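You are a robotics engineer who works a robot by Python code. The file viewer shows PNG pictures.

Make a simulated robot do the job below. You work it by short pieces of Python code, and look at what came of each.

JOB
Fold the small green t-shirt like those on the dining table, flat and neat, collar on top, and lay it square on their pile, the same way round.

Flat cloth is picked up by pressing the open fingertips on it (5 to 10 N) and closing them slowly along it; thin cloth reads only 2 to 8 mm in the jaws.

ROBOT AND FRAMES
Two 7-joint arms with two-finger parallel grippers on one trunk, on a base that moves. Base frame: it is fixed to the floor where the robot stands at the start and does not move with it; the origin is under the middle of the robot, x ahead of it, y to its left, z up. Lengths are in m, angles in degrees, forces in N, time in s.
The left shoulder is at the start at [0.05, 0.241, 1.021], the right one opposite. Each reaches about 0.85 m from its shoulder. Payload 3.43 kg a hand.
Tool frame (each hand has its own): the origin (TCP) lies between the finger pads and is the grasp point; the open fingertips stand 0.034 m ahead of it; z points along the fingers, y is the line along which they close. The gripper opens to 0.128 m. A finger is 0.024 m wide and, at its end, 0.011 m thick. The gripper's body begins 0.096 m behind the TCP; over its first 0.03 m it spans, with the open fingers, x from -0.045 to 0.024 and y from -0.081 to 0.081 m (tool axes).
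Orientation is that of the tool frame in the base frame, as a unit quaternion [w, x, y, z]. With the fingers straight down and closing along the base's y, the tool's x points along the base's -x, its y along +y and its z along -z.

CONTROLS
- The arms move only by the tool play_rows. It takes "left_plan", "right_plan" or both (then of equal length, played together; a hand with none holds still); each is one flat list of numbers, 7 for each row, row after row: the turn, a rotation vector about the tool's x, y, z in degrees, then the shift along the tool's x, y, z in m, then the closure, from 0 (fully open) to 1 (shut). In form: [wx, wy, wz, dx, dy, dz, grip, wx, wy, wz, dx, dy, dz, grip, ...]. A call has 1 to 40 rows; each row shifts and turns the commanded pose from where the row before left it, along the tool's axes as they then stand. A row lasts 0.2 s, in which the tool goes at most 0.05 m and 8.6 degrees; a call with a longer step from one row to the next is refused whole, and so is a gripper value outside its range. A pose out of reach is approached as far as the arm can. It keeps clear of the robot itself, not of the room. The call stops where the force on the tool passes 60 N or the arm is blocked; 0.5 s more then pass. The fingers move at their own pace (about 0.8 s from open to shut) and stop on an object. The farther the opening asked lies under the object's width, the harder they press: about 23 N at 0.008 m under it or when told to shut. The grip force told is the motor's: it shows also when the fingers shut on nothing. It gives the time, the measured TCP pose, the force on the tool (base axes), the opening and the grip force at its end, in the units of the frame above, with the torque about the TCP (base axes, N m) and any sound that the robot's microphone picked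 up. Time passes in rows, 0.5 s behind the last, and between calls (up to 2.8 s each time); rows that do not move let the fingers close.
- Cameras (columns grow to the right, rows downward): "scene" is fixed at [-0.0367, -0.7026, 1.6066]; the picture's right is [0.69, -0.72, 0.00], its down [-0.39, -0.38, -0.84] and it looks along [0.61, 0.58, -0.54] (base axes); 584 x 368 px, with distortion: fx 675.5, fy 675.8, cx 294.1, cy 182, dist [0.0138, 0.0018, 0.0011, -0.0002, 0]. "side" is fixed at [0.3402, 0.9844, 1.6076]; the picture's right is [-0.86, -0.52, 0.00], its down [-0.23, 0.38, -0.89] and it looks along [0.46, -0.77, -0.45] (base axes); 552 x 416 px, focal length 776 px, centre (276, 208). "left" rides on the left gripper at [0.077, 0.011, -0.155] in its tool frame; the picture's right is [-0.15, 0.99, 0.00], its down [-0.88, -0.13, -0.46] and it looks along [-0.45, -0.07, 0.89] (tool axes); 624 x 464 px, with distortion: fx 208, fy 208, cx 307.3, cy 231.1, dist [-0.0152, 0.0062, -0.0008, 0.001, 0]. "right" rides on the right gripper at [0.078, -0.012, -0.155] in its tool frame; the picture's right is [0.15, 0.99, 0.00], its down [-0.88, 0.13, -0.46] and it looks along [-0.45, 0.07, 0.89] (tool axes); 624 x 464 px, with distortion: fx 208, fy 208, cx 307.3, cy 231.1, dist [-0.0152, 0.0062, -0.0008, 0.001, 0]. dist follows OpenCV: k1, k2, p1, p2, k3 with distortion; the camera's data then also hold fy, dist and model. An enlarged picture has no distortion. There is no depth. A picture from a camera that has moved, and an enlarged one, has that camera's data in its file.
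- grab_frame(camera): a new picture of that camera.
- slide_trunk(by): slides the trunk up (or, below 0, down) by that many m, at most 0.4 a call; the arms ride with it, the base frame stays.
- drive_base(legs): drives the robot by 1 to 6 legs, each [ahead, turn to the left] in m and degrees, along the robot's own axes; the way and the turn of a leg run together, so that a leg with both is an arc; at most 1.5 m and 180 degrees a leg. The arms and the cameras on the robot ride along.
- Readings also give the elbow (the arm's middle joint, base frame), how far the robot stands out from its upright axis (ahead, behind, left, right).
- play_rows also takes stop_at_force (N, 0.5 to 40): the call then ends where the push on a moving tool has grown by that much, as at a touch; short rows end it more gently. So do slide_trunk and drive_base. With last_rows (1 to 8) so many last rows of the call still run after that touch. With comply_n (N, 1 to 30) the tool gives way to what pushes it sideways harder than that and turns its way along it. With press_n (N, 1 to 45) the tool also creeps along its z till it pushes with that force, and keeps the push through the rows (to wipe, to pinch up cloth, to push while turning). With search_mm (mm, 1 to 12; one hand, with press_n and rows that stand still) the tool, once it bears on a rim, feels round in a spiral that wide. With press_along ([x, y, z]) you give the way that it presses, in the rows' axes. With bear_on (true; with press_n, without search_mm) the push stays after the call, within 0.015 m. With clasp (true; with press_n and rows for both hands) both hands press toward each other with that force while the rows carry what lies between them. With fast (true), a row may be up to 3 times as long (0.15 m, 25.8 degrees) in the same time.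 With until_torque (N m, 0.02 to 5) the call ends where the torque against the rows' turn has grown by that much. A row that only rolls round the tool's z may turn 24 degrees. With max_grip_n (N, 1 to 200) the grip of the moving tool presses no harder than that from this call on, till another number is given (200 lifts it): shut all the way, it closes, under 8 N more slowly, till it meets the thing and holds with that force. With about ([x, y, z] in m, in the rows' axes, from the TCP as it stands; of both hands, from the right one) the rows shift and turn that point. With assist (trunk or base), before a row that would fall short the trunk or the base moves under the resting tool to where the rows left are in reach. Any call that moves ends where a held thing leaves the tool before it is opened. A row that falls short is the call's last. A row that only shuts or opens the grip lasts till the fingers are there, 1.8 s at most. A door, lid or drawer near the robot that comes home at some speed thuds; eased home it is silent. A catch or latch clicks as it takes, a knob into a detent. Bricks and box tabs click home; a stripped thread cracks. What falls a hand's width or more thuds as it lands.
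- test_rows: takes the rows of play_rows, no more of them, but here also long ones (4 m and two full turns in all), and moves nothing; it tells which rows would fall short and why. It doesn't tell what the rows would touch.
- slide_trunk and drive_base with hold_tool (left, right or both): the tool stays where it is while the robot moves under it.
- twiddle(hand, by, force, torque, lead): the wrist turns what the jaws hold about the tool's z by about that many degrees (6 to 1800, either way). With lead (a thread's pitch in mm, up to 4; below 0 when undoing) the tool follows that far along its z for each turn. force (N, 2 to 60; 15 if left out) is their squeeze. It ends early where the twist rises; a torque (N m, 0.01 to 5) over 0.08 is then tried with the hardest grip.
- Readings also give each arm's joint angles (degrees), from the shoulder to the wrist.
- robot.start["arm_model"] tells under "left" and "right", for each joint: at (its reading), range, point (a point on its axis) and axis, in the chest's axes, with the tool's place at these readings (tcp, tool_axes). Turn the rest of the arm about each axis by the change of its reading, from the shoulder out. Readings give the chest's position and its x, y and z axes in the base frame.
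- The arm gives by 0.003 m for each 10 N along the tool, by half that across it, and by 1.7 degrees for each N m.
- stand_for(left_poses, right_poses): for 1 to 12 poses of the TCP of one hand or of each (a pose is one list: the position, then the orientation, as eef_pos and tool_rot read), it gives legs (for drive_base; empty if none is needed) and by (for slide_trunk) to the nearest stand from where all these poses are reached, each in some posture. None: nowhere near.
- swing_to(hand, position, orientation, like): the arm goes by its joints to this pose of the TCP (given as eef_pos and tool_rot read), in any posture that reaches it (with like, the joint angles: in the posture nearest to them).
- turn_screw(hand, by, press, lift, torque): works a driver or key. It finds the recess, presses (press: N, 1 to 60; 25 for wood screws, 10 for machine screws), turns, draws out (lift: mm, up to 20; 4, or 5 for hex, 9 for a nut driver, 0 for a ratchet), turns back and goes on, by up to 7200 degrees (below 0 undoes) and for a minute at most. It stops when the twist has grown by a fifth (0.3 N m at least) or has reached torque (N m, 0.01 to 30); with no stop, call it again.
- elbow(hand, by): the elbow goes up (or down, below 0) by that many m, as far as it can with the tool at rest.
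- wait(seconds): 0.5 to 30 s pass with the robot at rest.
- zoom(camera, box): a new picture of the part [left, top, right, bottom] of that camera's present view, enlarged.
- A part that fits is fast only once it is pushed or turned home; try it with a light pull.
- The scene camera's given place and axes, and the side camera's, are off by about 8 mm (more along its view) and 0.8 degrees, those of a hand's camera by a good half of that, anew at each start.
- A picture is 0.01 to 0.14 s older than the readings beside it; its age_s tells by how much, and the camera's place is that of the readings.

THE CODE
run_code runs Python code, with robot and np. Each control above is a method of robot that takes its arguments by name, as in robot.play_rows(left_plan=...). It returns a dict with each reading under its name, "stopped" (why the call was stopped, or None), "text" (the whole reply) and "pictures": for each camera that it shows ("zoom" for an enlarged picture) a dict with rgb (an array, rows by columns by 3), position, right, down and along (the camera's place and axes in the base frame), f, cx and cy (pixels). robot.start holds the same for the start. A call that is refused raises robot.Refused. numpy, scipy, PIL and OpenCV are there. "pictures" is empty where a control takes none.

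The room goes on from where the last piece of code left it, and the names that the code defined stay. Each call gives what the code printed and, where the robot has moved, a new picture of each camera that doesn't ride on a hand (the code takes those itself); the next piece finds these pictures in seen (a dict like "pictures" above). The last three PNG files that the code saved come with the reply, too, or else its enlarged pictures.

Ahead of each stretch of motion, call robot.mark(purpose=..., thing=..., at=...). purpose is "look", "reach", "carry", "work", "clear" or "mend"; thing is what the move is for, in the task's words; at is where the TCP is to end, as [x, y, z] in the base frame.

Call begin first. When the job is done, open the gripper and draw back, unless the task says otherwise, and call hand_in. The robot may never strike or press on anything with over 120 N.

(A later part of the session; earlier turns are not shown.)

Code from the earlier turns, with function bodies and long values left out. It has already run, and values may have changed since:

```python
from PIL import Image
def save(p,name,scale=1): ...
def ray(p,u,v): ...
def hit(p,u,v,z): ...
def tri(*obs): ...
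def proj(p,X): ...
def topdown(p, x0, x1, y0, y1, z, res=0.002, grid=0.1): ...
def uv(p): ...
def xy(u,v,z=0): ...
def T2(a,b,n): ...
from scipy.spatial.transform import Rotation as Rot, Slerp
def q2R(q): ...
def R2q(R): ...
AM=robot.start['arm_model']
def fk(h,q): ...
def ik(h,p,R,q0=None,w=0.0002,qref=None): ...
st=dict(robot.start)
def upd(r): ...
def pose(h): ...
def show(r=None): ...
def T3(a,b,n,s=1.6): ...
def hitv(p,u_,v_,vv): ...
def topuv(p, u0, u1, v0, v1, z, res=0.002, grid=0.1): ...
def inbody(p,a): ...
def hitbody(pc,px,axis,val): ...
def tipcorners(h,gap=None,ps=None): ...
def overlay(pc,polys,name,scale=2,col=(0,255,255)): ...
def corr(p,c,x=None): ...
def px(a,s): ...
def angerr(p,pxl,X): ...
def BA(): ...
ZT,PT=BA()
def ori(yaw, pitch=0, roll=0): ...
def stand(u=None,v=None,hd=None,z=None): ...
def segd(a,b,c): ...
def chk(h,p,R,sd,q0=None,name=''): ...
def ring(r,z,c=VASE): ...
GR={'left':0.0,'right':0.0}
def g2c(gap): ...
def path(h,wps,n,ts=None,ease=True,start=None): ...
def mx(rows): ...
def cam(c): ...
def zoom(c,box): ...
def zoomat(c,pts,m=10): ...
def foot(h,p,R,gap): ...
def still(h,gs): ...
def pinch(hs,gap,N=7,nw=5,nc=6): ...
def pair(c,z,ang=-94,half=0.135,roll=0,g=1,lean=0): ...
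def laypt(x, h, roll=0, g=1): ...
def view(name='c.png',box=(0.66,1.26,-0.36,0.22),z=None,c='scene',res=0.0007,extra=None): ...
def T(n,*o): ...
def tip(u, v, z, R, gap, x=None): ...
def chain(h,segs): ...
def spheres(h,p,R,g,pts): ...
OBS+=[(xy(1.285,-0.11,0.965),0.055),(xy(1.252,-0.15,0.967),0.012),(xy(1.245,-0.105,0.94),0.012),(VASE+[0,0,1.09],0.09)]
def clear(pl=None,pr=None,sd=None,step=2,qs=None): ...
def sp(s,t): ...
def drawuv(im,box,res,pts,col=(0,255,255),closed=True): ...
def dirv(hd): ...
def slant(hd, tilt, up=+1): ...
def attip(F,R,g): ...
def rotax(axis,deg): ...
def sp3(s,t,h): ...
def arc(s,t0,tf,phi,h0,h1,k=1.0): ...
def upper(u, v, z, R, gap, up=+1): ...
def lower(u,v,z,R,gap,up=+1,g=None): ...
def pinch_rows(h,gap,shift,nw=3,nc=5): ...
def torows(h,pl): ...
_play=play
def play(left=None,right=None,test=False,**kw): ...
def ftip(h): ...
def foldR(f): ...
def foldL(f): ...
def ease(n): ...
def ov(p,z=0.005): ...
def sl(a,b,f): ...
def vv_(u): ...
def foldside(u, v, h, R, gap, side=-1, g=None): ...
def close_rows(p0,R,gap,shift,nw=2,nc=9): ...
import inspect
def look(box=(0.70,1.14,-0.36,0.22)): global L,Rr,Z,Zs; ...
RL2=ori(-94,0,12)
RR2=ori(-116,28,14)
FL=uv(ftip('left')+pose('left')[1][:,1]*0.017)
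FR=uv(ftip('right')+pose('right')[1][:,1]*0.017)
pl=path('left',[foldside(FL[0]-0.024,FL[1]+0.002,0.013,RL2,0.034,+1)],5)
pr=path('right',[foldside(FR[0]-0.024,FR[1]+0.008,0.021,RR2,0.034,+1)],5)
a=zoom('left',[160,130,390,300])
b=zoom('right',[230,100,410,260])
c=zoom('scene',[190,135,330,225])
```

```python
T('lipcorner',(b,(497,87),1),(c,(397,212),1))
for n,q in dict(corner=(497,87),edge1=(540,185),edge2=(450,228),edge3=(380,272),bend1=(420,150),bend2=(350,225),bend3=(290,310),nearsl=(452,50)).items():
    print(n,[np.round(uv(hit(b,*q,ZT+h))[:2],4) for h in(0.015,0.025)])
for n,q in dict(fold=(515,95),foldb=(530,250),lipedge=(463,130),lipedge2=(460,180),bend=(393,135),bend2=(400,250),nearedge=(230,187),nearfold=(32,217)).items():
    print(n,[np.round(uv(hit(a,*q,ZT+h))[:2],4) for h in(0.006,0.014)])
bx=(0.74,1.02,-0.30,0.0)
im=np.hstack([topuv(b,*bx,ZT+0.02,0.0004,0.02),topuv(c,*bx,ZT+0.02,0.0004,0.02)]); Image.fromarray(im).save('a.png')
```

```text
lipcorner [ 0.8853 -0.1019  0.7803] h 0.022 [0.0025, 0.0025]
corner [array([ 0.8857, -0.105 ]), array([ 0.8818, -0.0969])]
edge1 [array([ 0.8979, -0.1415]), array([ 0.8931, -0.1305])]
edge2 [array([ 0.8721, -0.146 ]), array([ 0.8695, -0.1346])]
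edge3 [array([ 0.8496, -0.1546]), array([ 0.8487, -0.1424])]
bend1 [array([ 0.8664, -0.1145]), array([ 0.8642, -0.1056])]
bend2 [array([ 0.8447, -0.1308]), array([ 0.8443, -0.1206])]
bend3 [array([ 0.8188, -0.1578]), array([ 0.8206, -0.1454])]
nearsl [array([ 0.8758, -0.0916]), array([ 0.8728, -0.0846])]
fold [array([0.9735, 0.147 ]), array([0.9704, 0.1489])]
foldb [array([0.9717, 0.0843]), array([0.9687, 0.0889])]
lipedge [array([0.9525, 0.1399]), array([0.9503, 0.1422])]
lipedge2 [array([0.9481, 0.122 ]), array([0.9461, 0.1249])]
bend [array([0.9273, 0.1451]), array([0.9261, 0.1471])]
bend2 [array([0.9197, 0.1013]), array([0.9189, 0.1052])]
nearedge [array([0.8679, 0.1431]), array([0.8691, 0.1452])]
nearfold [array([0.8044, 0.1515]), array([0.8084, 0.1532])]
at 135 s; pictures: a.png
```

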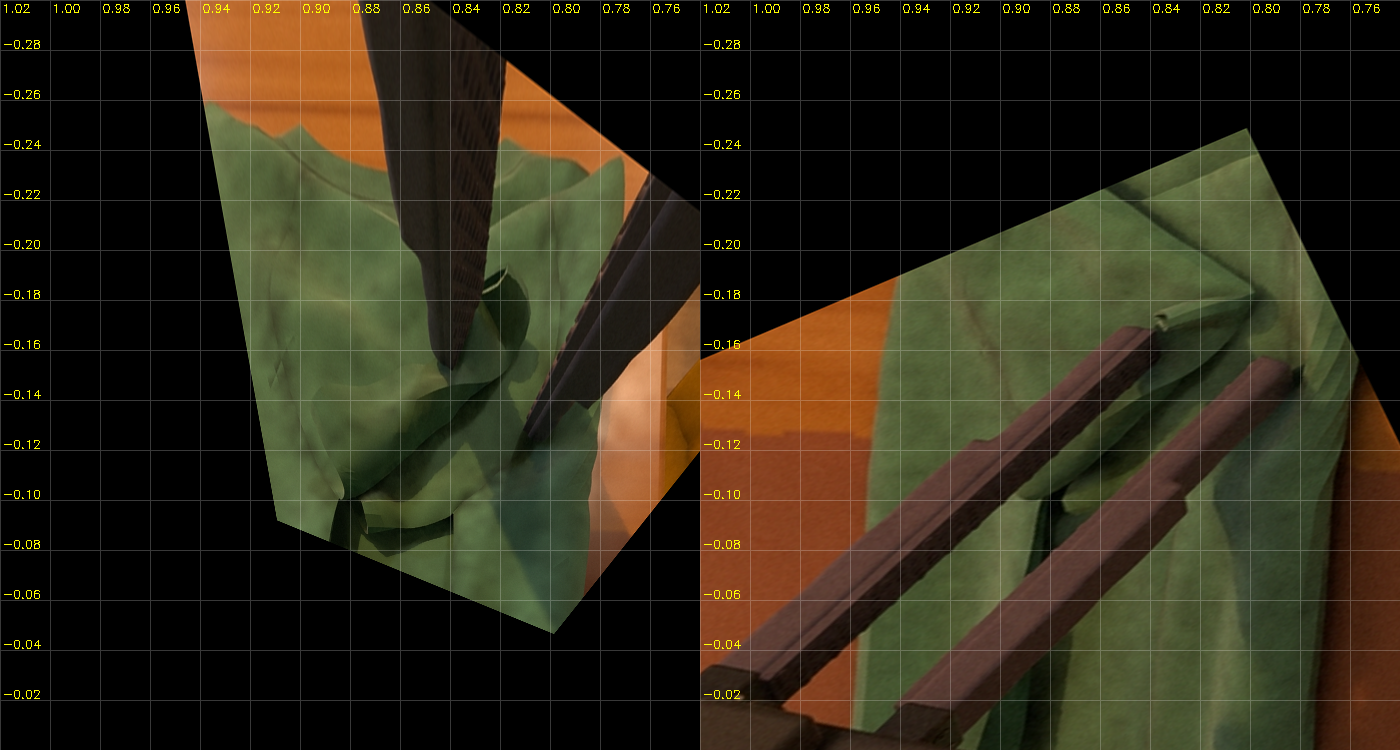

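```python
from scipy.optimize import brentq
def fcorn(R,gap,side): return np.array([[x,side*y,0.034] for x in(-0.0115,0.0115) for y in(gap/2,gap/2+0.009)])@R.T
def twof(A,yaw,pitch,gap,hA,hW,side=+1):
    # anchor finger (tool side*y) centred over A with its lowest corner at table+hA; other finger's lowest corner at table+hW
    f=lambda r:(lambda R:fcorn(R,gap,-side)[:,2].min()-fcorn(R,gap,side)[:,2].min()-(hW-hA))(ori(yaw,pitch,r))
    r=brentq(f,-45,45); R=ori(yaw,pitch,r); C=fcorn(R,gap,side)
    p=xy(A[0],A[1],0)-C.mean(0)*[1,1,0]; p[2]=ZT+hA-C[:,2].min()
    return (p,R,g2c(gap))
def up(w,dz): return (w[0]+[0,0,dz],w[1],w[2])
AL=(0.962,0.107); AR=(0.908,-0.166)
wl=twof(AL,-94,0,0.013,0.004,0.010); wr=twof(AR,-130,22,0.024,0.003,0.013)
pL,RLc=pose('left'); pR,RRc=pose('right')
pl=path('left',[(pL+[0,0,0.022],RLc,GR['left']),up(wl,0.026),wl],16,ts=[0.2,0.75,1])
pr=path('right',[(pR+[0,0,0.024],RRc,GR['right']),up(wr,0.032),wr],16,ts=[0.2,0.75,1])
q=clear(pl,pr); play(pl,pr,test=True)
n=12
def spread(A,yaw,pitch,g0,g1,hA,h0,h1,n,side=+1):
    gs=np.linspace(g0,g1,n+1); hs=np.linspace(h0,h1,n+1)
    W=[twof(A,yaw,pitch,g,hA,h,side) for g,h in zip(gs,hs)]
    return [(W[i][0],W[i][1],W[min(i+1,n)][2]) for i in range(n+1)]
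sl_=spread(AL,-94,0,0.013,0.07,0.004,0.010,0.0085,n); sr_=spread(AR,-130,22,0.024,0.095,0.003,0.013,0.012,n)
clear(sl_,sr_,qs=q); play(pl+sl_,pr+sr_,test=True)
```

```text
{'arms': (np.float64(0.029), 2, (24, 25)), 'obs': (np.float64(0.17), 15, 'right', 28), 'ik': (np.float64(0.0), 15, 'right')} {'left': array([  89.,   25., -103.,  106.,  -83.,   66., -134.]), 'right': array([  87.,   -2., -109.,   36.,  -94.,   99.,  -77.])}
[(4.0, 0.0106), (5.0, 0.0196)] every row is in reach
{'arms': (np.float64(0.048), 12, (24, 25)), 'obs': (np.float64(0.169), 12, 'left', 34), 'ik': (np.float64(0.0), 12, 'right')} {'left': array([  92.,   12., -105.,  106.,  -90.,   73., -118.]), 'right': array([  96.,   16., -115.,   77.,  -94.,   86.,  -52.])}
[(4.0, 0.0106), (5.0, 0.0196)] every row is in reach
at 135 s; pictures: scene, side
```

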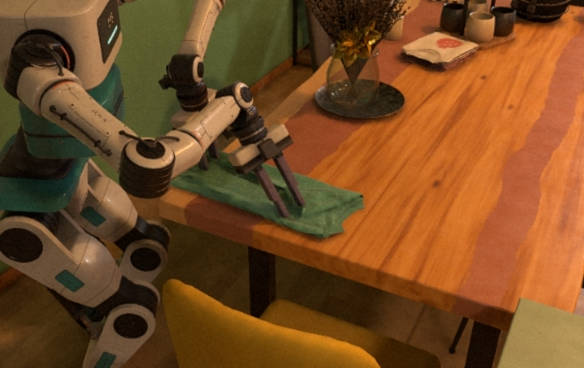

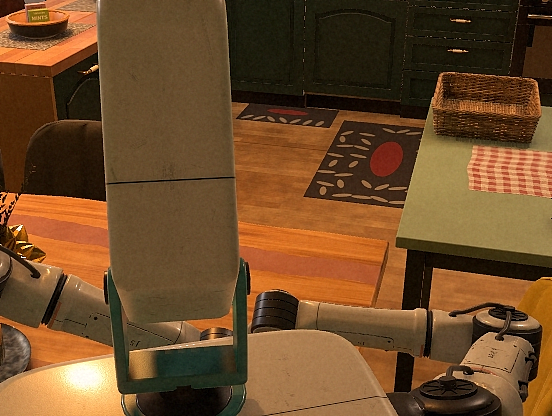

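```python
wr=twof(AR,-128,29,0.024,0.003,0.013)
pl=path('left',[(pL+[0,0,0.02],RLc,GR['left']),up(wl,0.02)],11,ts=[0.3,1])
pr=path('right',[(pR+[0,0,0.024],RRc,GR['right']),up(wr,0.028)],11,ts=[0.3,1])
q=clear(pl,pr)
robot.mark(purpose='reach',thing='small green t-shirt (curled edge of the flap)',at=list(pr[-1][0]))
play(pl,pr)
look()
```

```text
{'arms': (np.float64(0.028), 2, (24, 25)), 'obs': (np.float64(0.16), 10, 'right', 28), 'ik': (np.float64(0.0), 10, 'right')} {'left': array([  91.,   25., -102.,  107.,  -81.,   67., -134.]), 'right': array([  88.,   -1., -105.,   44., -103.,  104.,  -74.])}
t 137.9 stopped None base [0.6106, 0.6367, -44.6] uv [0.7738 0.4236] chest z 1.1029 out [0.65, 0.28, 0.42, 0.29]
  left tcp uv [0.9611 0.1071 0.8187] F [1.0, 0.3, 0.7] gap 0.0144 gf 0.0 elb uv [1.2483 0.2911 1.12  ] q [94.4, 24.6, -105.6, 106.8, -78.5, 63.8, -134.4]
  right tcp uv [ 0.9129 -0.1493  0.829 ] F [0.4, 0.0, 1.2] gap 0.0232 gf 0.0 elb uv [0.7551 0.0073 1.072 ] q [84.8, -1.0, -97.7, 43.7, -109.8, 106.6, -75.1]
left tip [0.9518 0.1078 0.786 ]
right tip [ 0.8956 -0.1566  0.8006]
at 138 s; pictures: scene, side, c.png, s.png, h.png
```

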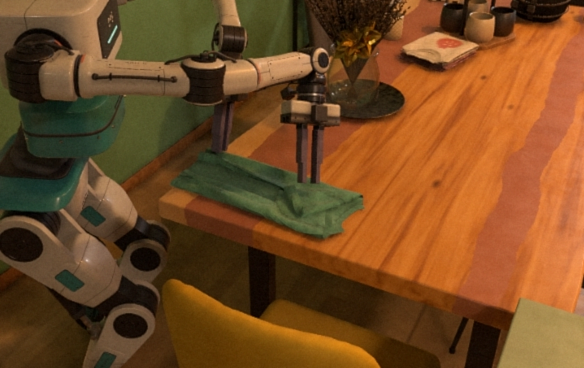

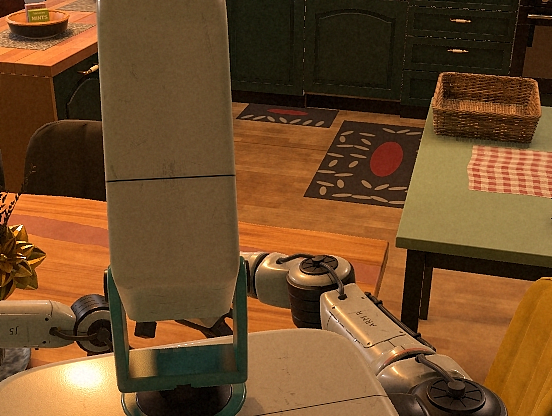

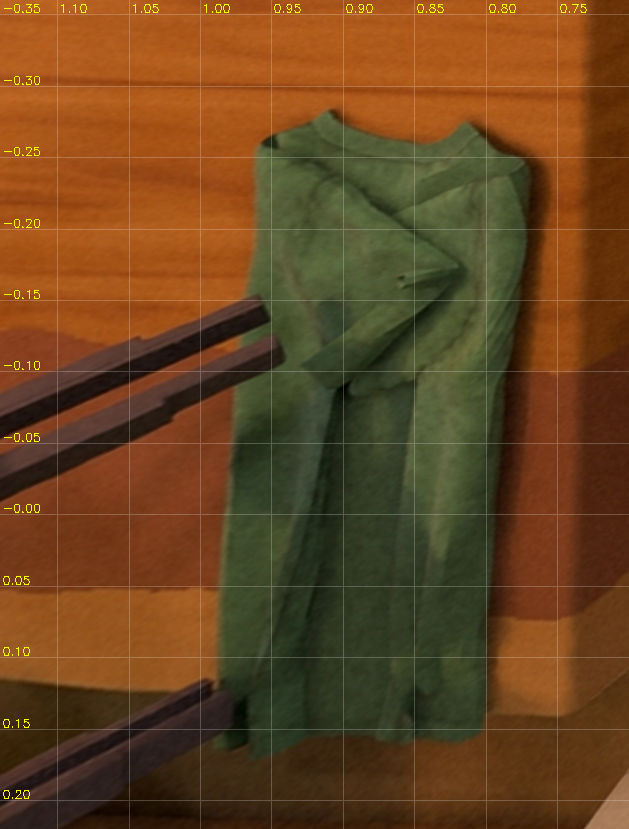

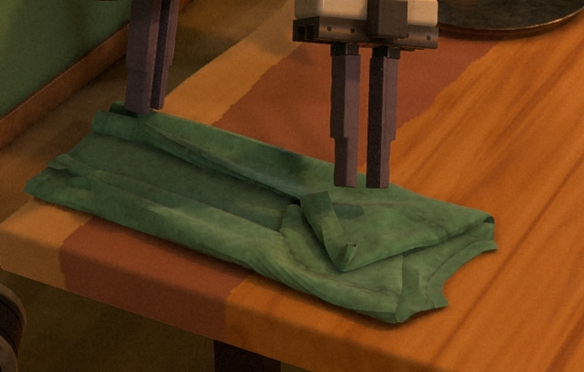

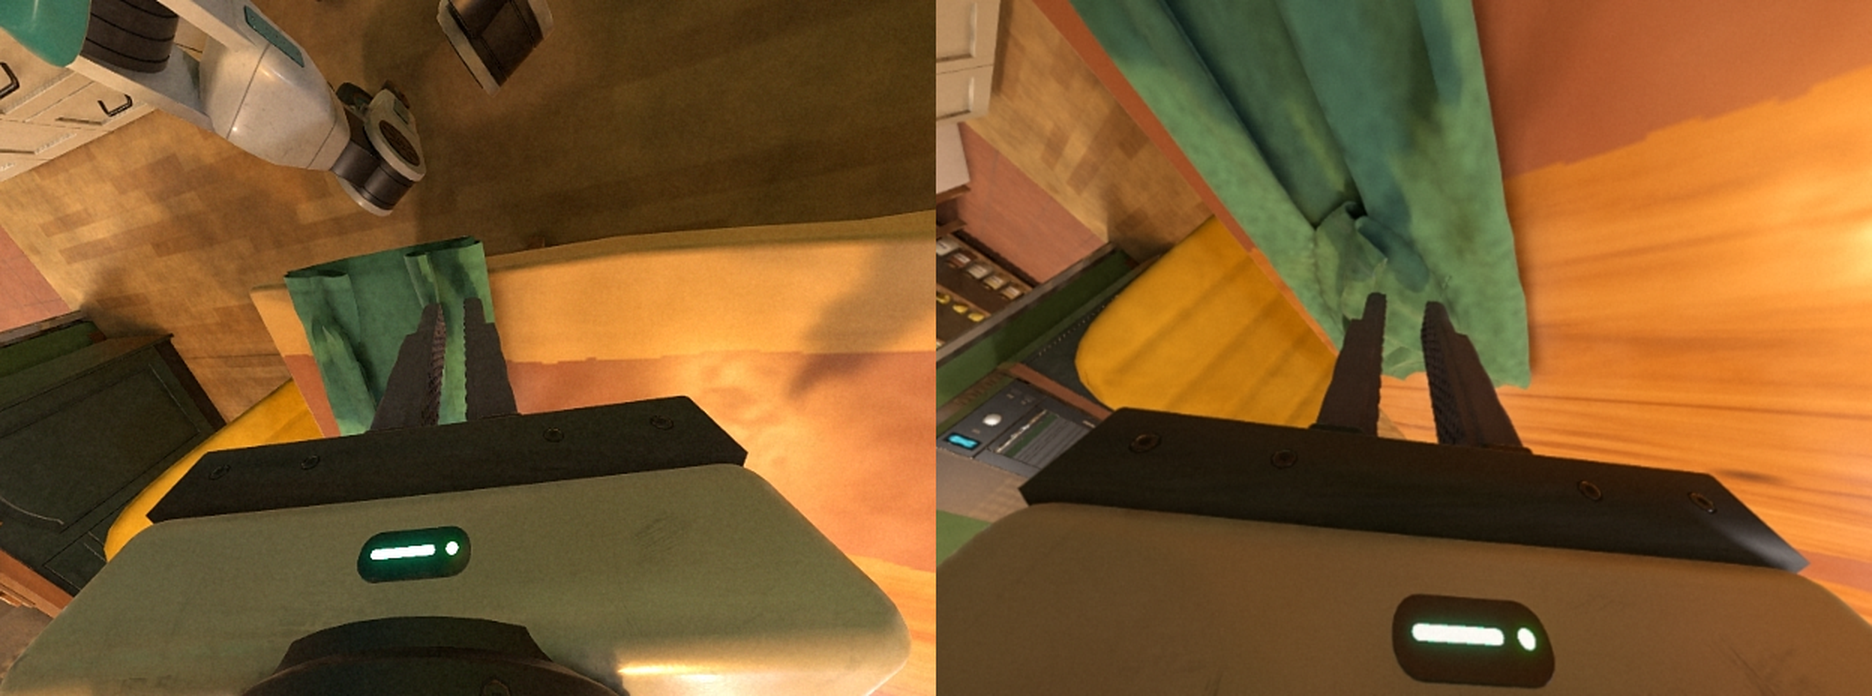

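```python
a=zoom('left',[170,130,370,280]); 
b=zoom('right',[220,110,400,260]); 
c=zoom('scene',[260,165,350,222]); d=zoom('scene',[165,140,255,197])
Image.fromarray(np.hstack([a['rgb'][:440],b['rgb'][:440]])).save('a.png'); Image.fromarray(np.hstack([c['rgb'],d['rgb']])).save('b.png')
bx=(0.78,0.98,-0.24,-0.04)
im=np.hstack([topuv(b,*bx,ZT+0.025,0.0004,0.02),topuv(c,*bx,ZT+0.025,0.0004,0.02)])
bx=(0.80,1.0,0.0,0.2)
im2=np.hstack([topuv(a,*bx,ZT+0.015,0.0004,0.02),topuv(d,*bx,ZT+0.015,0.0004,0.02)])
Image.fromarray(np.vstack([im[:,:1000],im2[:,:1000]])).save('d.png')
print(a['rgb'].shape,b['rgb'].shape,c['rgb'].shape)
```

```text
(458, 624, 3) (458, 624, 3) (372, 584, 3)
at 138 s; pictures: a.png, b.png, d.png
```

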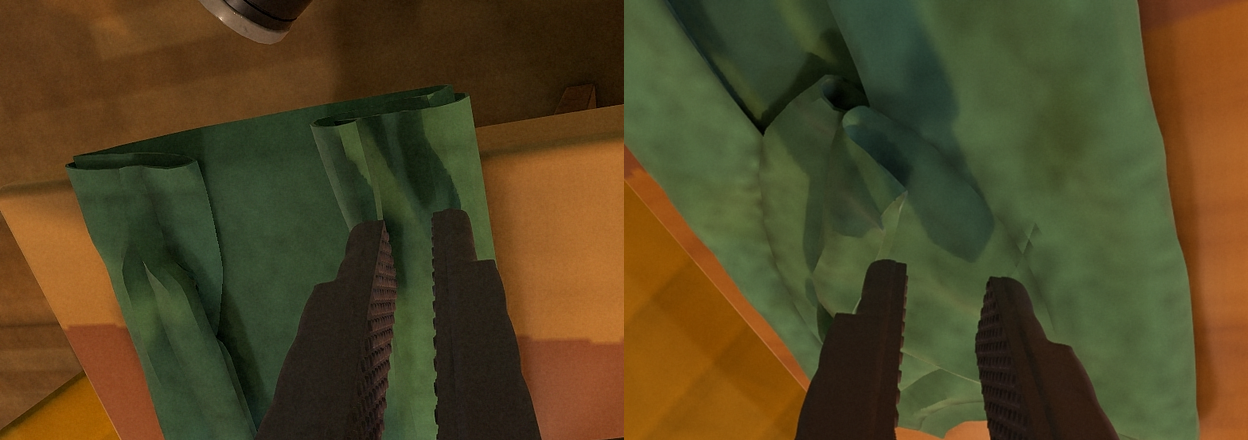

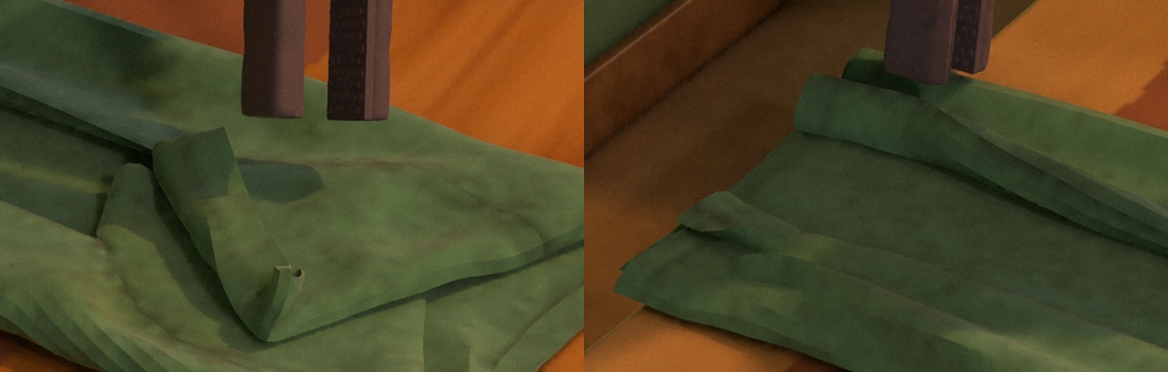

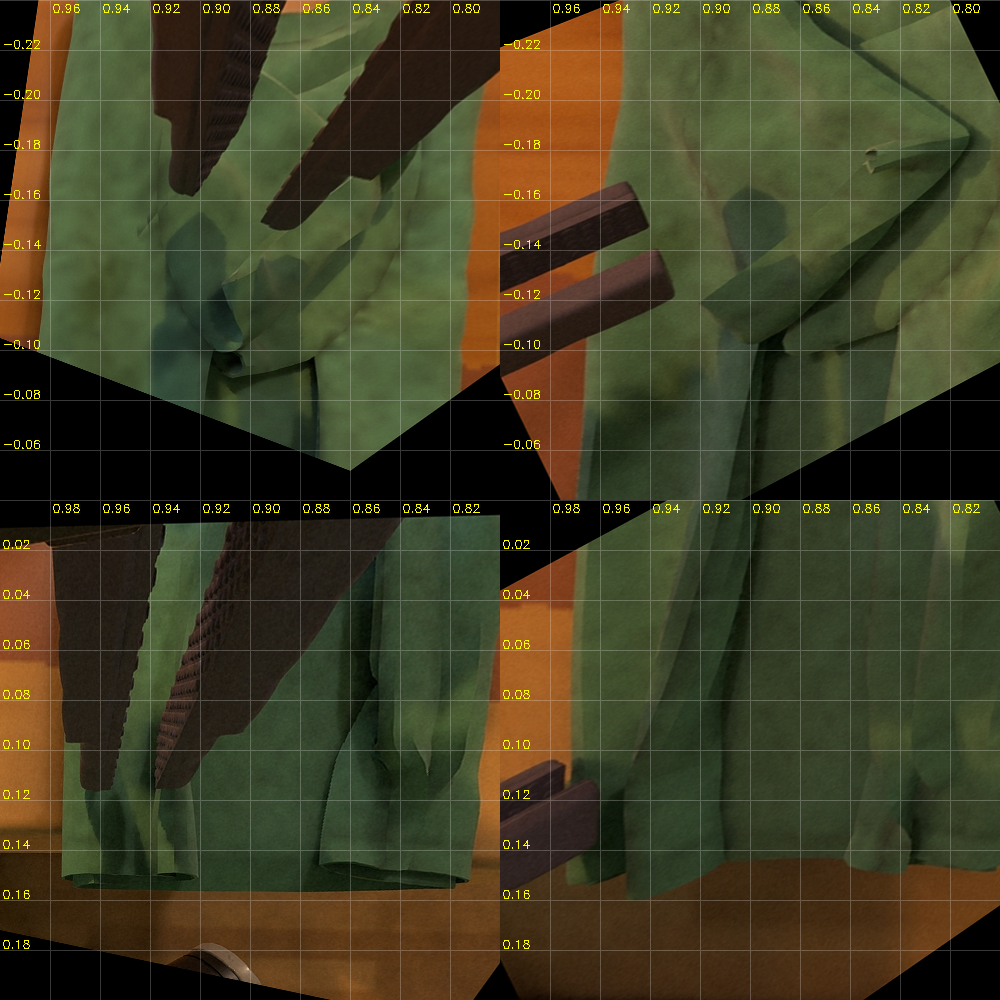

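```python
def spread(A,yaw,pitch,g0,g1,hA0,hA1,h0,h1,n,side=+1):
    gs=np.linspace(g0,g1,n+1); hs=np.linspace(h0,h1,n+1); ha=np.linspace(hA0,hA1,n+1)
    W=[twof(A,yaw,pitch,g,a_,h,side) for g,a_,h in zip(gs,ha,hs)]
    return [(W[i][0],W[i][1],W[min(i+1,n)][2]) for i in range(n+1)],W[0]
AL=(0.969,0.106); AR=(0.908,-0.166); n=12
sl_,wl=spread(AL,-94,0,0.0144,0.085,0.003,0.0045,0.009,0.009,n); sr_,wr=spread(AR,-128,29,0.0232,0.10,0.002,0.002,0.012,0.012,n)
pl=path('left',[up(wl,0.014),wl],6,ts=[0.4,1]); pr=path('right',[wr],6)
q=clear(pl+sl_,pr+sr_)
robot.mark(purpose='work',thing='small green t-shirt (wipe the curled edge flat)',at=list(sr_[-1][0]))
play(pl+sl_,pr+sr_)
look()
```

```text
{'arms': (np.float64(0.036), 18, (24, 25)), 'obs': (np.float64(0.153), 6, 'right', 28), 'ik': (np.float64(0.0), 18, 'right')} {'left': array([  93.,   11., -106.,  106.,  -90.,   72., -118.]), 'right': array([  95.,   13., -116.,   79.,  -98.,   89.,  -49.])}
t 142.4 stopped None base [0.6106, 0.6367, -44.6] uv [0.7738 0.4236] chest z 1.0988 out [0.6, 0.28, 0.33, 0.38]
  left tcp uv [0.923  0.1095 0.8002] F [1.4, 0.5, 3.3] gap 0.0849 gf 0.1 elb uv [1.1856 0.2385 1.138 ] q [98.5, 9.3, -110.0, 106.0, -85.2, 67.4, -118.1]
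  right tcp uv [ 0.8786 -0.1214  0.8035] F [1.8, 1.0, 7.3] gap 0.0999 gf 0.5 elb uv [ 0.6656 -0.0306  1.063 ] q [83.7, 16.9, -97.4, 80.0, -114.2, 101.8, -52.0]
left tip [0.9214 0.1097 0.7662]
right tip [ 0.8666 -0.1331  0.7739]
at 142 s; pictures: scene, side, c.png, s.png, h.png
```

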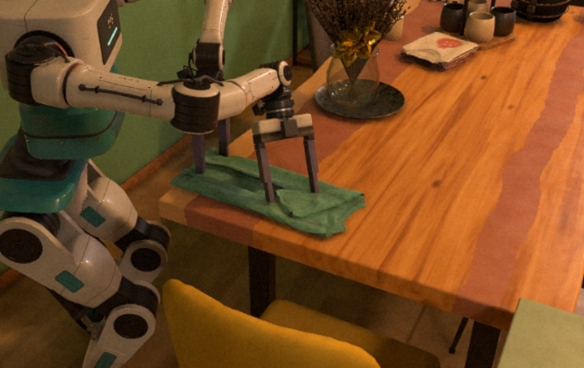

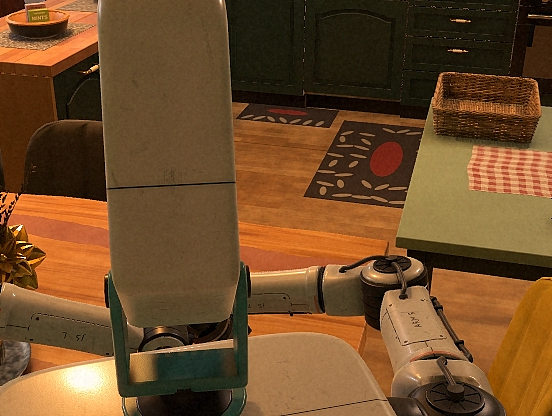

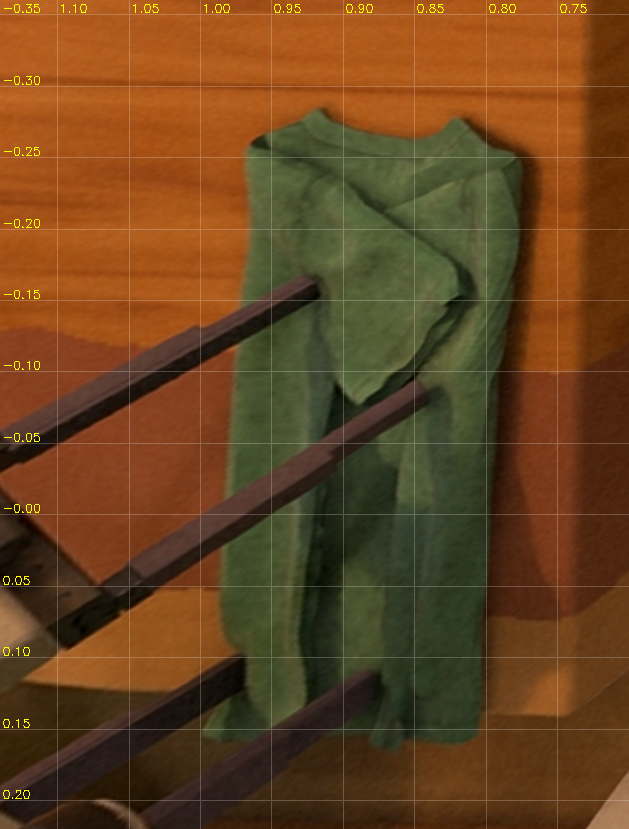

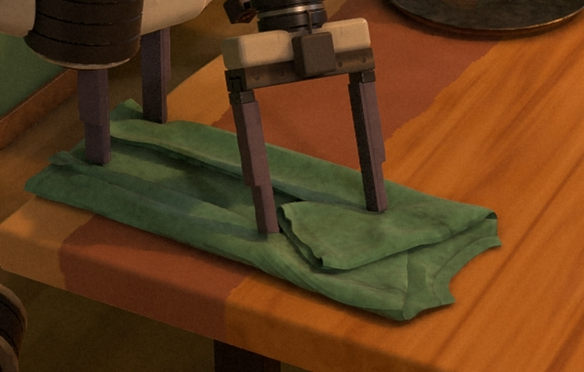

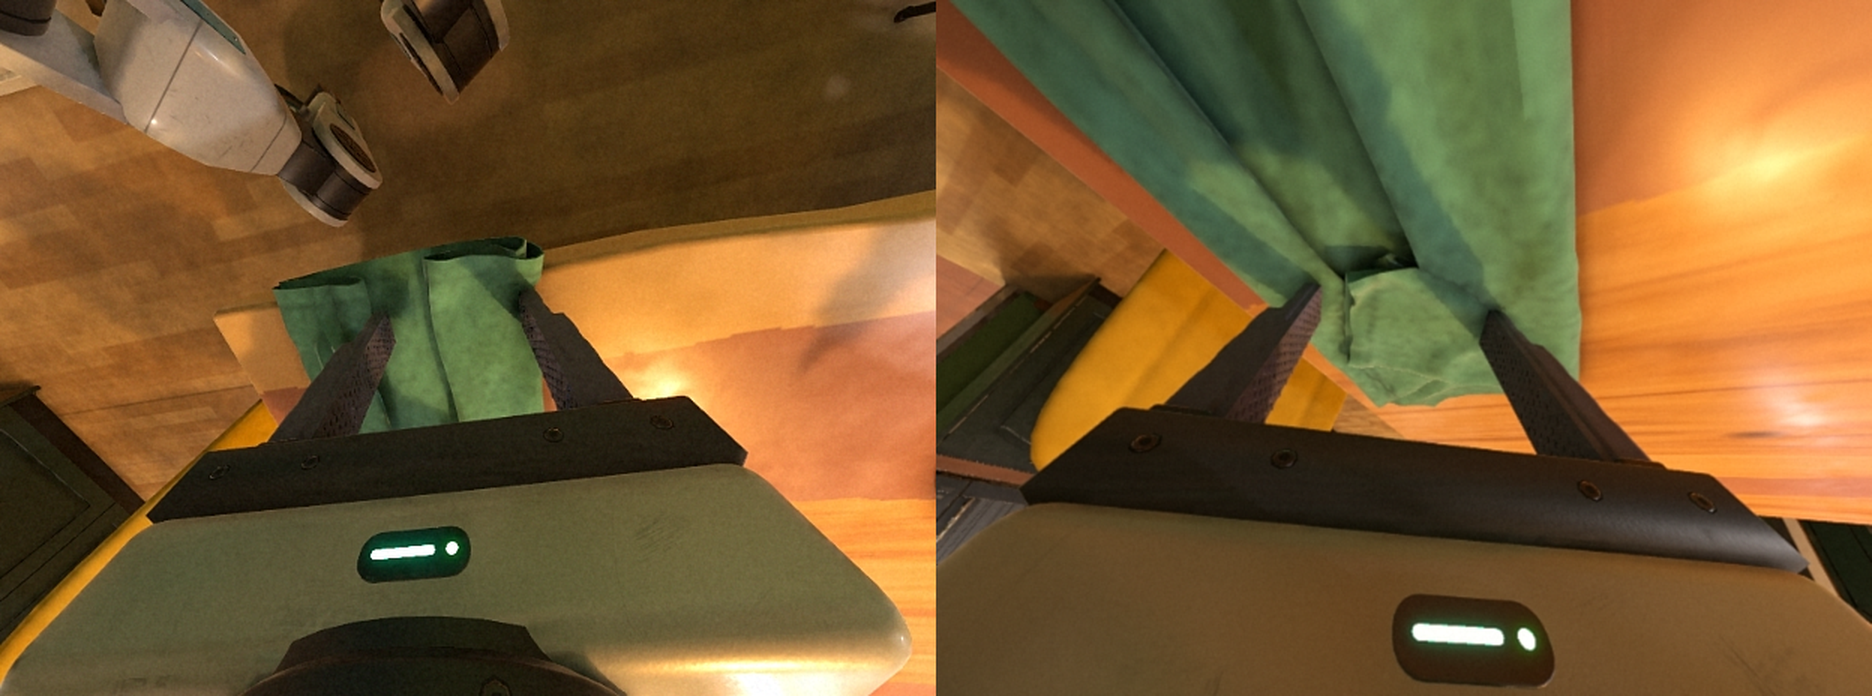

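```python
P1=zoom('scene',[340,0,500,100]); save(P1,'a.png',2)
P2=zoom('scene',[392,20,492,83]); save(P2,'b.png',2)
for h in('left','right'):
    print(h,AM[h]['range'] if 'range' in AM[h] else AM[h].keys(), AM[h]['at'])
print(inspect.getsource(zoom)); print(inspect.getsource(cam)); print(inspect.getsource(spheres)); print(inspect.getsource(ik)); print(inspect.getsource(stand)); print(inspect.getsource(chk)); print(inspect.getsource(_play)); print(OBS[:3],len(OBS))
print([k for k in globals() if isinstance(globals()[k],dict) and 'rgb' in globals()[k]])
```

```text
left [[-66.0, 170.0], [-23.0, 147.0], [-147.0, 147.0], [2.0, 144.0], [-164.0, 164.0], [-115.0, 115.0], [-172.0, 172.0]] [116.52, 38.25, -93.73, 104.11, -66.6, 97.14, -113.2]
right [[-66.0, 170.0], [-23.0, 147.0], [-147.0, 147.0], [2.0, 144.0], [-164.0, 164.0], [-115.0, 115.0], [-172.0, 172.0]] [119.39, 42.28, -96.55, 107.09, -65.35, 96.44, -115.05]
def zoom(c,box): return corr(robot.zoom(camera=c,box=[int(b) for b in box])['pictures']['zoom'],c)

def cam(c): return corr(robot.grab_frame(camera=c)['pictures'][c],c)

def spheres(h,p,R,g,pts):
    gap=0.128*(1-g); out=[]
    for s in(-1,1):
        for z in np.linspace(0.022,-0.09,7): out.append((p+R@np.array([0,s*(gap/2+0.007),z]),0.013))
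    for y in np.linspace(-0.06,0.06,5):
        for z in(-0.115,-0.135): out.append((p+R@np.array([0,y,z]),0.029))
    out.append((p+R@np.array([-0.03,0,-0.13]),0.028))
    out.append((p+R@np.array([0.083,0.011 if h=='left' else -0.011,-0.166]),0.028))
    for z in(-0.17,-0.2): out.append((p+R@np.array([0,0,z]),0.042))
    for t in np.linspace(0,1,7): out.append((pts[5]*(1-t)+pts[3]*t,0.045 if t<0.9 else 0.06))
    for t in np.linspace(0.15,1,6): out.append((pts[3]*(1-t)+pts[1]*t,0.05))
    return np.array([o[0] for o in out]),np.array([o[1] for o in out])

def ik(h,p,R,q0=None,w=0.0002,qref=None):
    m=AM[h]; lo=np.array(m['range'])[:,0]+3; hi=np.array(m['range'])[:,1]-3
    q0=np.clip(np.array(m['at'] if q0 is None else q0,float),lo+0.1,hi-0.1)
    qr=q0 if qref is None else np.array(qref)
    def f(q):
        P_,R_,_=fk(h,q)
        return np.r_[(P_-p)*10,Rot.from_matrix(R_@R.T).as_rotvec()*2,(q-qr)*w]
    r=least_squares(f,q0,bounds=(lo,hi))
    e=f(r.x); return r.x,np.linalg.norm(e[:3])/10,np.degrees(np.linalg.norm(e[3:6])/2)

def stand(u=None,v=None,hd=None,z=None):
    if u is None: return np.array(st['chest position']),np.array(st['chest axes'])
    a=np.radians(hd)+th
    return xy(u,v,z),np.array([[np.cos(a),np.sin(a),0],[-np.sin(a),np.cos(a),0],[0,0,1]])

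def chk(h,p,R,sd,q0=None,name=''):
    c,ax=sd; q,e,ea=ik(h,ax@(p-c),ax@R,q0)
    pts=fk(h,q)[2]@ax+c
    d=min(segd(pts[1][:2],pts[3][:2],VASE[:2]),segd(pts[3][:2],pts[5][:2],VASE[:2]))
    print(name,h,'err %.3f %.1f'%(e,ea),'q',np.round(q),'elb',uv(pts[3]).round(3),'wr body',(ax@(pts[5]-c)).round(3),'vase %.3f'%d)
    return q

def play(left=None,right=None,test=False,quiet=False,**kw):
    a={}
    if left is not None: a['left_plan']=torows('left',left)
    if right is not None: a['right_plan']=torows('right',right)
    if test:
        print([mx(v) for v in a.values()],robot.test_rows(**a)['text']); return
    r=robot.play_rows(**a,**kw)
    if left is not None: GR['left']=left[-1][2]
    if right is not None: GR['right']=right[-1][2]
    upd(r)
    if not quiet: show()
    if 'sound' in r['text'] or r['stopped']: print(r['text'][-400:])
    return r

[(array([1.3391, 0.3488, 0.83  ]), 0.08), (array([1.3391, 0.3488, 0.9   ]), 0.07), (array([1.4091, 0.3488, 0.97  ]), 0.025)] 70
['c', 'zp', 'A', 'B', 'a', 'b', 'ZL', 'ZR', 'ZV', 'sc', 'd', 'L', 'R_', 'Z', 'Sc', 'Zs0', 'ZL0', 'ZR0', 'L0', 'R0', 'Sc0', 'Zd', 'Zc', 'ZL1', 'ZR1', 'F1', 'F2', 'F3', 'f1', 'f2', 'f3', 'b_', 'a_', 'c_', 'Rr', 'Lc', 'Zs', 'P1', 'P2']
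at 142 s; pictures: a.png, b.png
```

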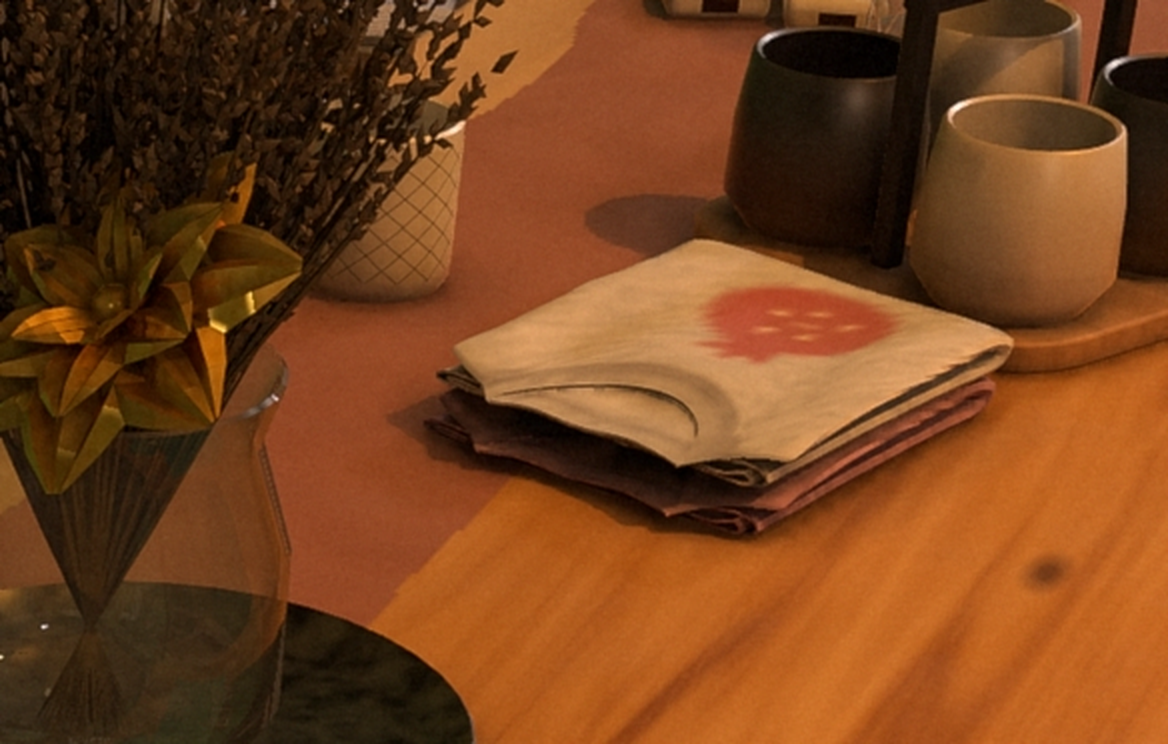

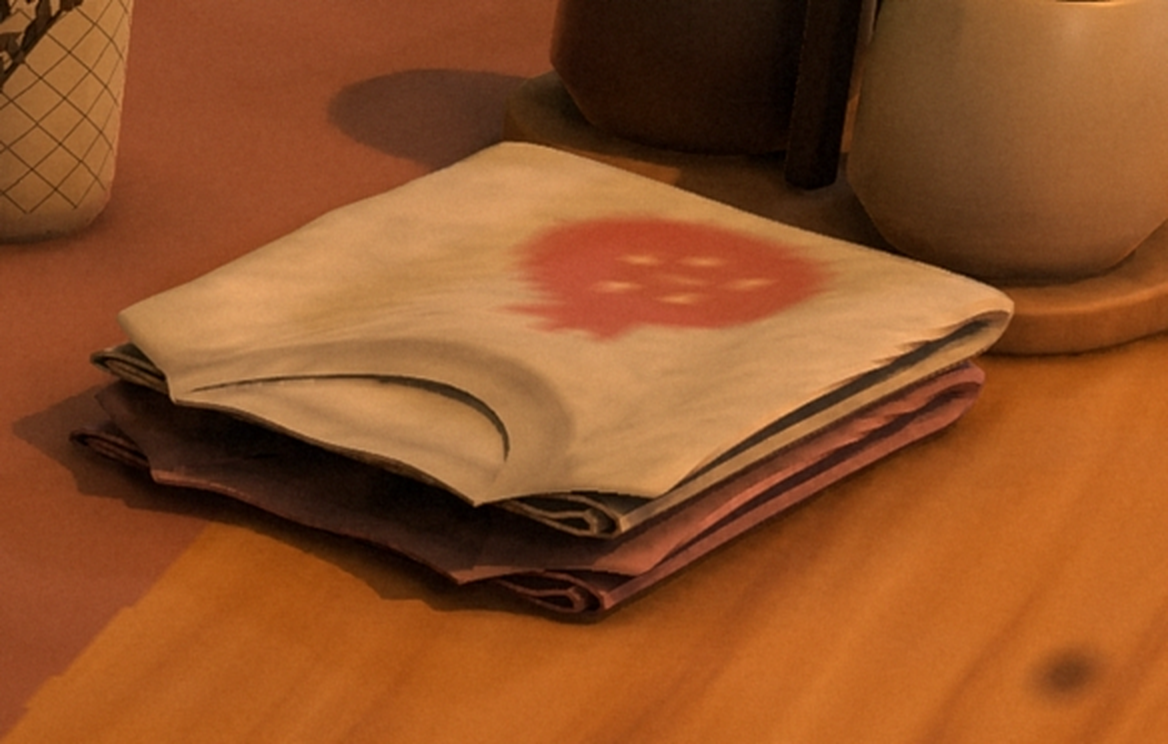

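```python
for n,q,h in [('foldA',(505,143),0.04),('foldF',(1012,300),0.036),('shA',(120,318),0.036),('shF',(665,497),0.036),('neckA',(175,402),0.033),('neckF',(482,503),0.033),('hemA',(92,358),0.024),('hemF',(612,535),0.02),('b_hemA',(72,440),0.005),('b_hemF',(600,615),0.002),('b_foldF',(980,400),0.006),('b_neckA',(155,480),0.014),('b_neckF',(458,582),0.014),('b_shF',(650,570),0.017)]:
    x=hit(P2,*px(q,2),ZT+h); print(n,np.round(x,4),uv(x))
names=[k for k in globals() if isinstance(globals()[k],dict) and 'rgb' in globals()[k]]
X=xy(1.75,0.04,ZT+0.06)
for k in names:
    p=globals()[k]; w=proj(p,X[None])[0]; dep=(X-np.array(p['position']))@np.array(p['along'])
    if dep>0 and 0<w[0]<p['rgb'].shape[1] and 0<w[1]<p['rgb'].shape[0]: print(k,w.round(),round(dep,2),p['f'],uv(np.array(p['position'])))
```

```text
foldA [1.8964 0.4416 0.7985] [ 1.9414 -0.1491  0.7985]
foldF [1.899  0.2768 0.7945] [ 1.8943 -0.3071  0.7945]
shA [1.7165 0.4489 0.7945] [ 1.772  -0.0881  0.7945]
shF [1.7122 0.2712 0.7945] [ 1.7145 -0.2562  0.7945]
neckA [1.6832 0.4067 0.7915] [ 1.7276 -0.1183  0.7915]
neckF [1.6818 0.3076 0.7915] [ 1.6964 -0.2123  0.7915]
hemA [1.7125 0.4542 0.7825] [ 1.7698 -0.0818  0.7825]
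hemF [1.7145 0.2866 0.7785] [ 1.7214 -0.2422  0.7785]
b_hemA [1.6995 0.4495 0.7635] [ 1.756  -0.0823  0.7635]
b_hemF [1.7043 0.2812 0.7605] [ 1.71   -0.2443  0.7605]
b_foldF [1.897  0.2806 0.7645] [ 1.8936 -0.3028  0.7645]
b_neckA [1.6737 0.4044 0.7725] [ 1.7178 -0.1176  0.7725]
b_neckF [1.6722 0.3063 0.7725] [ 1.6869 -0.2108  0.7725]
b_shF [1.7078 0.2702 0.7755] [ 1.71   -0.2558  0.7755]
ZV [274. 106.] 2.19 1974.0 [-0.2463 -0.659   1.6066]
sc [374.  36.] 2.19 675.5 [-0.2463 -0.659   1.6066]
Sc [374.  36.] 2.19 675.5 [-0.2463 -0.659   1.6066]
Sc0 [374.  36.] 2.19 675.5 [-0.2463 -0.659   1.6066]
F2 [353. 156.] 2.19 2959.8 [-0.2463 -0.659   1.6066]
f2 [305. 156.] 2.2 2959.8 [-0.2484 -0.6649  1.6117]
P1 [ 84. 134.] 2.2 2469.2 [-0.2484 -0.6649  1.6117]
at 142 s; pictures: none, as the robot has not moved
```

```python
def grip(hd,tilt,lean,up):
    # lean>0: fingers point to the right of heading hd (wrist stands to the left)
    return slant(hd,tilt,up)@Rot.from_euler('y',-up*lean,degrees=True).as_matrix()
print(st['trunk travel left (down, up)'],st['chest position'])
SH=dict(H=np.array([0.897,0.155]),ang=-93.5)
def best(h,p,R,sd,name=''):
    res_=[]
    for q5 in(-120,-70,-20):
        for q7 in(-150,-60,30,120,165):
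            q0=np.array(AM[h]['at'],float); q0[4]=q5; q0[6]=q7; q0[0]=95;q0[1]=15;q0[2]=-105
            q,e,ea=ik(h,sd[1]@(p-sd[0]),sd[1]@R,q0,w=0.0004)
            if e<0.002 and ea<0.5: res_.append(q)
    seen_=[]
    for q in sorted(res_,key=lambda q:np.abs(q[:5]-[95,15,-105,90,-85]).sum()):
        if all(abs(q[6]-s[6])>100 for s in seen_):
            seen_.append(q); pts=fk(h,q)[2]
            print(name,h,np.round(q),'elb',uv(pts[3]@sd[1]+sd[0]).round(2),'wr body',pts[5].round(2))
    if not res_: print(name,h,'none')
sdA=stand(0.86,0.35,-92,1.10); sdB=stand(0.89,0.55,-100,1.10); sdP=stand(1.85,0.32,-80,1.15)
ax=-93.5
for h,t,lean,upv in[('left',0.068,12,-1),('right',-0.068,-5,-1),('right',-0.068,-25,1),('left',0.068,0,1)]:
    print('---',h,upv)
    best(h,*attip(sp3(0.40,t,0.004),grip(ax,5,lean,upv),1)[:2],sdA,'pinch')
    best(h,*attip(sp3(0.03,t,0.02),grip(ax,50,lean,upv),1)[:2],sdB,'end')
    best(h,*attip(np.array([1.735,0.36+t,0.81]),grip(-17.5,20,lean,upv),1)[:2],sdP,'pile')
```

```text
[-0.273, 0.128] [0.613, 0.6394, 1.0988]
--- left -1
pinch left [  88.   22. -102.   65.  -79.   66.  -52.] elb [ 1.19 -0.01  1.09] wr body [ 0.57  0.16 -0.07]
pinch left [ 86.  23. -98.  65.  97. -68. 129.] elb [ 1.19 -0.    1.08] wr body [ 0.57  0.16 -0.07]
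end left none
pile left none
--- right -1
pinch right [  90.    8. -104.   58.  -83.   71.  140.] elb [ 0.58 -0.    1.09] wr body [ 0.57 -0.06 -0.07]
end right [  95.    4. -127.  127. -155.   86. -137.] elb [0.58 0.24 1.11] wr body [ 0.22 -0.04 -0.15]
end right [ 116.  -17. -141.  127.   34.  -70.   70.] elb [0.7  0.26 1.22] wr body [ 0.22 -0.04 -0.15]
pile right [  91.   47. -108.   85.  -73.   58.   58.] elb [ 1.45 -0.03  1.15] wr body [ 0.51 -0.3  -0.09]
--- right 1
pinch right [  86.   22. -102.   66.  -71.   56.  -52.] elb [0.51 0.02 1.08] wr body [ 0.57 -0.15 -0.09]
pinch right [ 80.  22. -91.  66. 100. -61. 129.] elb [0.51 0.02 1.05] wr body [ 0.57 -0.15 -0.09]
end right [  85.   31. -125.  132.   -1.  -62. -150.] elb [0.45 0.3  1.07] wr body [ 0.25 -0.12 -0.16]
end right [ 44.  39. -83. 132.   4. -62. 169.] elb [0.43 0.4  0.92] wr body [ 0.25 -0.12 -0.16]
pile right [  86.   34. -107.   52.  -49.   80. -147.] elb [ 1.51 -0.06  1.13] wr body [ 0.6  -0.33 -0.11]
--- left 1
pinch left [  91.   14. -106.   62.  -85.   73.  136.] elb [ 1.15 -0.02  1.1 ] wr body [ 0.57  0.1  -0.07]
end left [  96.   19. -136.  140. -157.   97. -128.] elb [1.15 0.15 1.12] wr body [ 0.2   0.12 -0.15]
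pile left none
at 142 s; pictures: none, as the robot has not moved
```

```python
import time
OBS0=list(OBS)
EXTRA=[(xy(1.75,0.04,ZT+z),0.04) for z in(0.04,0.1,0.14,0.18)]+[(xy(1.92,0.02,ZT+z),0.048) for z in(0.04,0.08)]
OBS=OBS0+EXTRA
OC=np.array([o[0] for o in OBS]);OR=np.array([o[1] for o in OBS])
tw=np.array([[*uv(o[0]),o[1]] for o in OBS0]); print(np.round(tw[np.argsort(-tw[:,0])][:14],3)); print(tw[:,2].max())
```

```text
[[ 1.497 -0.06   1.06   0.025]
 [ 1.492 -0.105  1.06   0.025]
 [ 1.484 -0.017  1.06   0.025]
 [ 1.482 -0.061  1.02   0.025]
 [ 1.482 -0.061  1.1    0.025]
 [ 1.477 -0.1    1.02   0.025]
 [ 1.477 -0.1    1.1    0.025]
 [ 1.471 -0.024  1.02   0.025]
 [ 1.471 -0.024  1.1    0.025]
 [ 1.47  -0.144  1.06   0.025]
 [ 1.459 -0.134  1.02   0.025]
 [ 1.459 -0.134  1.1    0.025]
 [ 1.456  0.018  1.06   0.025]
 [ 1.452 -0.064  0.97   0.025]]
1.1
at 142 s; pictures: none, as the robot has not moved
```

```python
def marg(h,q): r=np.array(AM[h]['range']); return np.minimum(q-r[:,0],r[:,1]-q)
def ikm(h,p,R,sd,q0,w=0.0004,qref=None):
    return ik(h,sd[1]@(p-sd[0]),sd[1]@R,q0,w=w,qref=qref)
def family(h,p,R,g,sd,q7):
    out=[]
    for q1,q3 in[(60,-60),(80,-85),(95,-105),(110,-125),(125,-143)]:
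        q0=np.array([q1,15,q3,80,-85+(q1-95)*-0.8,75,q7],float)
        q,e,ea=ikm(h,p,R,sd,q0,w=0.001)
        if e<0.003 and ea<1.0:
            pts=fk(h,q)[2]@sd[1]+sd[0]; S=spheres(h,p,R,g,pts)
            d=(np.linalg.norm(S[0][:,None]-OC[None],axis=2)-S[1][:,None]-OR[None])
            out.append((q,S,d.min(),marg(h,q).min(),pts,int(d.min(1).argmin())))
    return out
t0=time.time(); RES=[]
for (u,v,hd) in[(1.85,0.32,-95),(1.85,0.32,-110),(1.92,0.32,-95),(1.92,0.32,-110),(1.92,0.32,-125),(2.0,0.32,-110),(2.0,0.32,-125)]:
  for z in(1.12,1.22):
    sd=stand(u,v,hd,z)
    wl_=attip(np.array([1.73,0.361+0.068,0.81]),grip(-17.5,15,12,-1),0.8); wr_=attip(np.array([1.73,0.361-0.068,0.81]),grip(-17.5,15,-3,-1),0.8)
    FLs=family('left',*wl_,sd,40); FRs=family('right',*wr_,sd,70)
    b_=None
    for a1 in FLs:
        for a2 in FRs:
            d=(np.linalg.norm(a1[1][0][28:,None]-a2[1][0][None],axis=2)-a1[1][1][28:,None]-a2[1][1][None]).min()
            d=min(d,(np.linalg.norm(a1[1][0][:,None]-a2[1][0][None,28:],axis=2)-a1[1][1][:,None]-a2[1][1][None,28:]).min())
            sc_=min(d,a1[2],a2[2])
            if b_ is None or sc_>b_[0]: b_=(sc_,d,a1,a2)
    if b_: print((u,v,hd,z),'arms %.3f obsL %.3f(%d) obsR %.3f(%d)'%(b_[1],b_[2][2],b_[2][5],b_[3][2],b_[3][5]),np.round(b_[2][0]),np.round(b_[3][0]),uv(b_[3][4][3]).round(2),len(FLs),len(FRs))
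    else: print((u,v,hd,z),len(FLs),len(FRs))
print(time.time()-t0)
```

```text
(1.85, 0.32, -95, 1.12) arms 0.043 obsL 0.014(24) obsR -0.030(34) [  86.   -2.  -96.   90. -109.   97.   78.] [  96.   19. -110.   67.  -66.   64.   53.] [1.49 0.   1.14] 5 5
(1.85, 0.32, -95, 1.22) arms 0.046 obsL 0.014(24) obsR 0.010(34) [  75.   -3. -102.   83. -119.   90.   77.] [  85.   16. -112.   60.  -70.   57.   49.] [ 1.51 -0.    1.18] 5 5
(1.85, 0.32, -110, 1.12) arms 0.022 obsL 0.014(24) obsR 0.021(34) [  81.   16.  -91.  105. -111.  104.   88.] [ 83.  -8. -85.  36. -86.  80.  40.] [1.56 0.05 1.08] 5 5
(1.85, 0.32, -110, 1.22) arms 0.025 obsL 0.014(24) obsR 0.070(32) [  70.   15.  -96.   98. -123.   96.   87.] [ 74. -15. -88.  21. -87.  72.  30.] [1.6  0.06 1.14] 5 5
(1.92, 0.32, -95, 1.12) arms 0.038 obsL 0.014(24) obsR -0.002(34) [  88.  -16.  -98.   73. -105.   94.   75.] [  97.   28. -112.   69.  -64.   65.   46.] [1.52 0.02 1.15] 5 5
(1.92, 0.32, -95, 1.22) arms 0.039 obsL 0.014(24) obsR 0.014(34) [  76.  -18. -105.   65. -113.   86.   74.] [  79.   26. -100.   61.  -78.   63.   44.] [1.53 0.02 1.16] 5 5
(1.92, 0.32, -110, 1.12) arms 0.015 obsL 0.014(24) obsR 0.049(34) [  85.    4.  -94.   89. -108.  100.   86.] [ 83.  -0. -83.  38. -86.  82.  34.] [1.59 0.06 1.08] 5 5
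(1.92, 0.32, -110, 1.22) arms 0.014 obsL 0.014(24) obsR 0.087(32) [  74.    2. -100.   83. -118.   92.   85.] [ 75.  -7. -92.  24. -81.  72.  25.] [1.63 0.06 1.14] 5 5
(1.92, 0.32, -125, 1.12) 5 0
(1.92, 0.32, -125, 1.22) 5 0
(2.0, 0.32, -110, 1.12) arms -0.006 obsL 0.014(24) obsR 0.092(32) [ 103.  -17. -119.   66.  -79.   79.   80.] [  89.    5. -103.   33.  -65.   78.   23.] [1.64 0.07 1.11] 5 5
(2.0, 0.32, -110, 1.22) arms -0.012 obsL 0.014(24) obsR 0.118(30) [  89.  -20. -124.   58.  -87.   74.   81.] [  78.   -2. -102.   18.  -67.   73.   14.] [1.68 0.06 1.15] 5 5
(2.0, 0.32, -125, 1.12) 5 0
(2.0, 0.32, -125, 1.22) 5 0
3.315056085586548
at 142 s; pictures: none, as the robot has not moved
```

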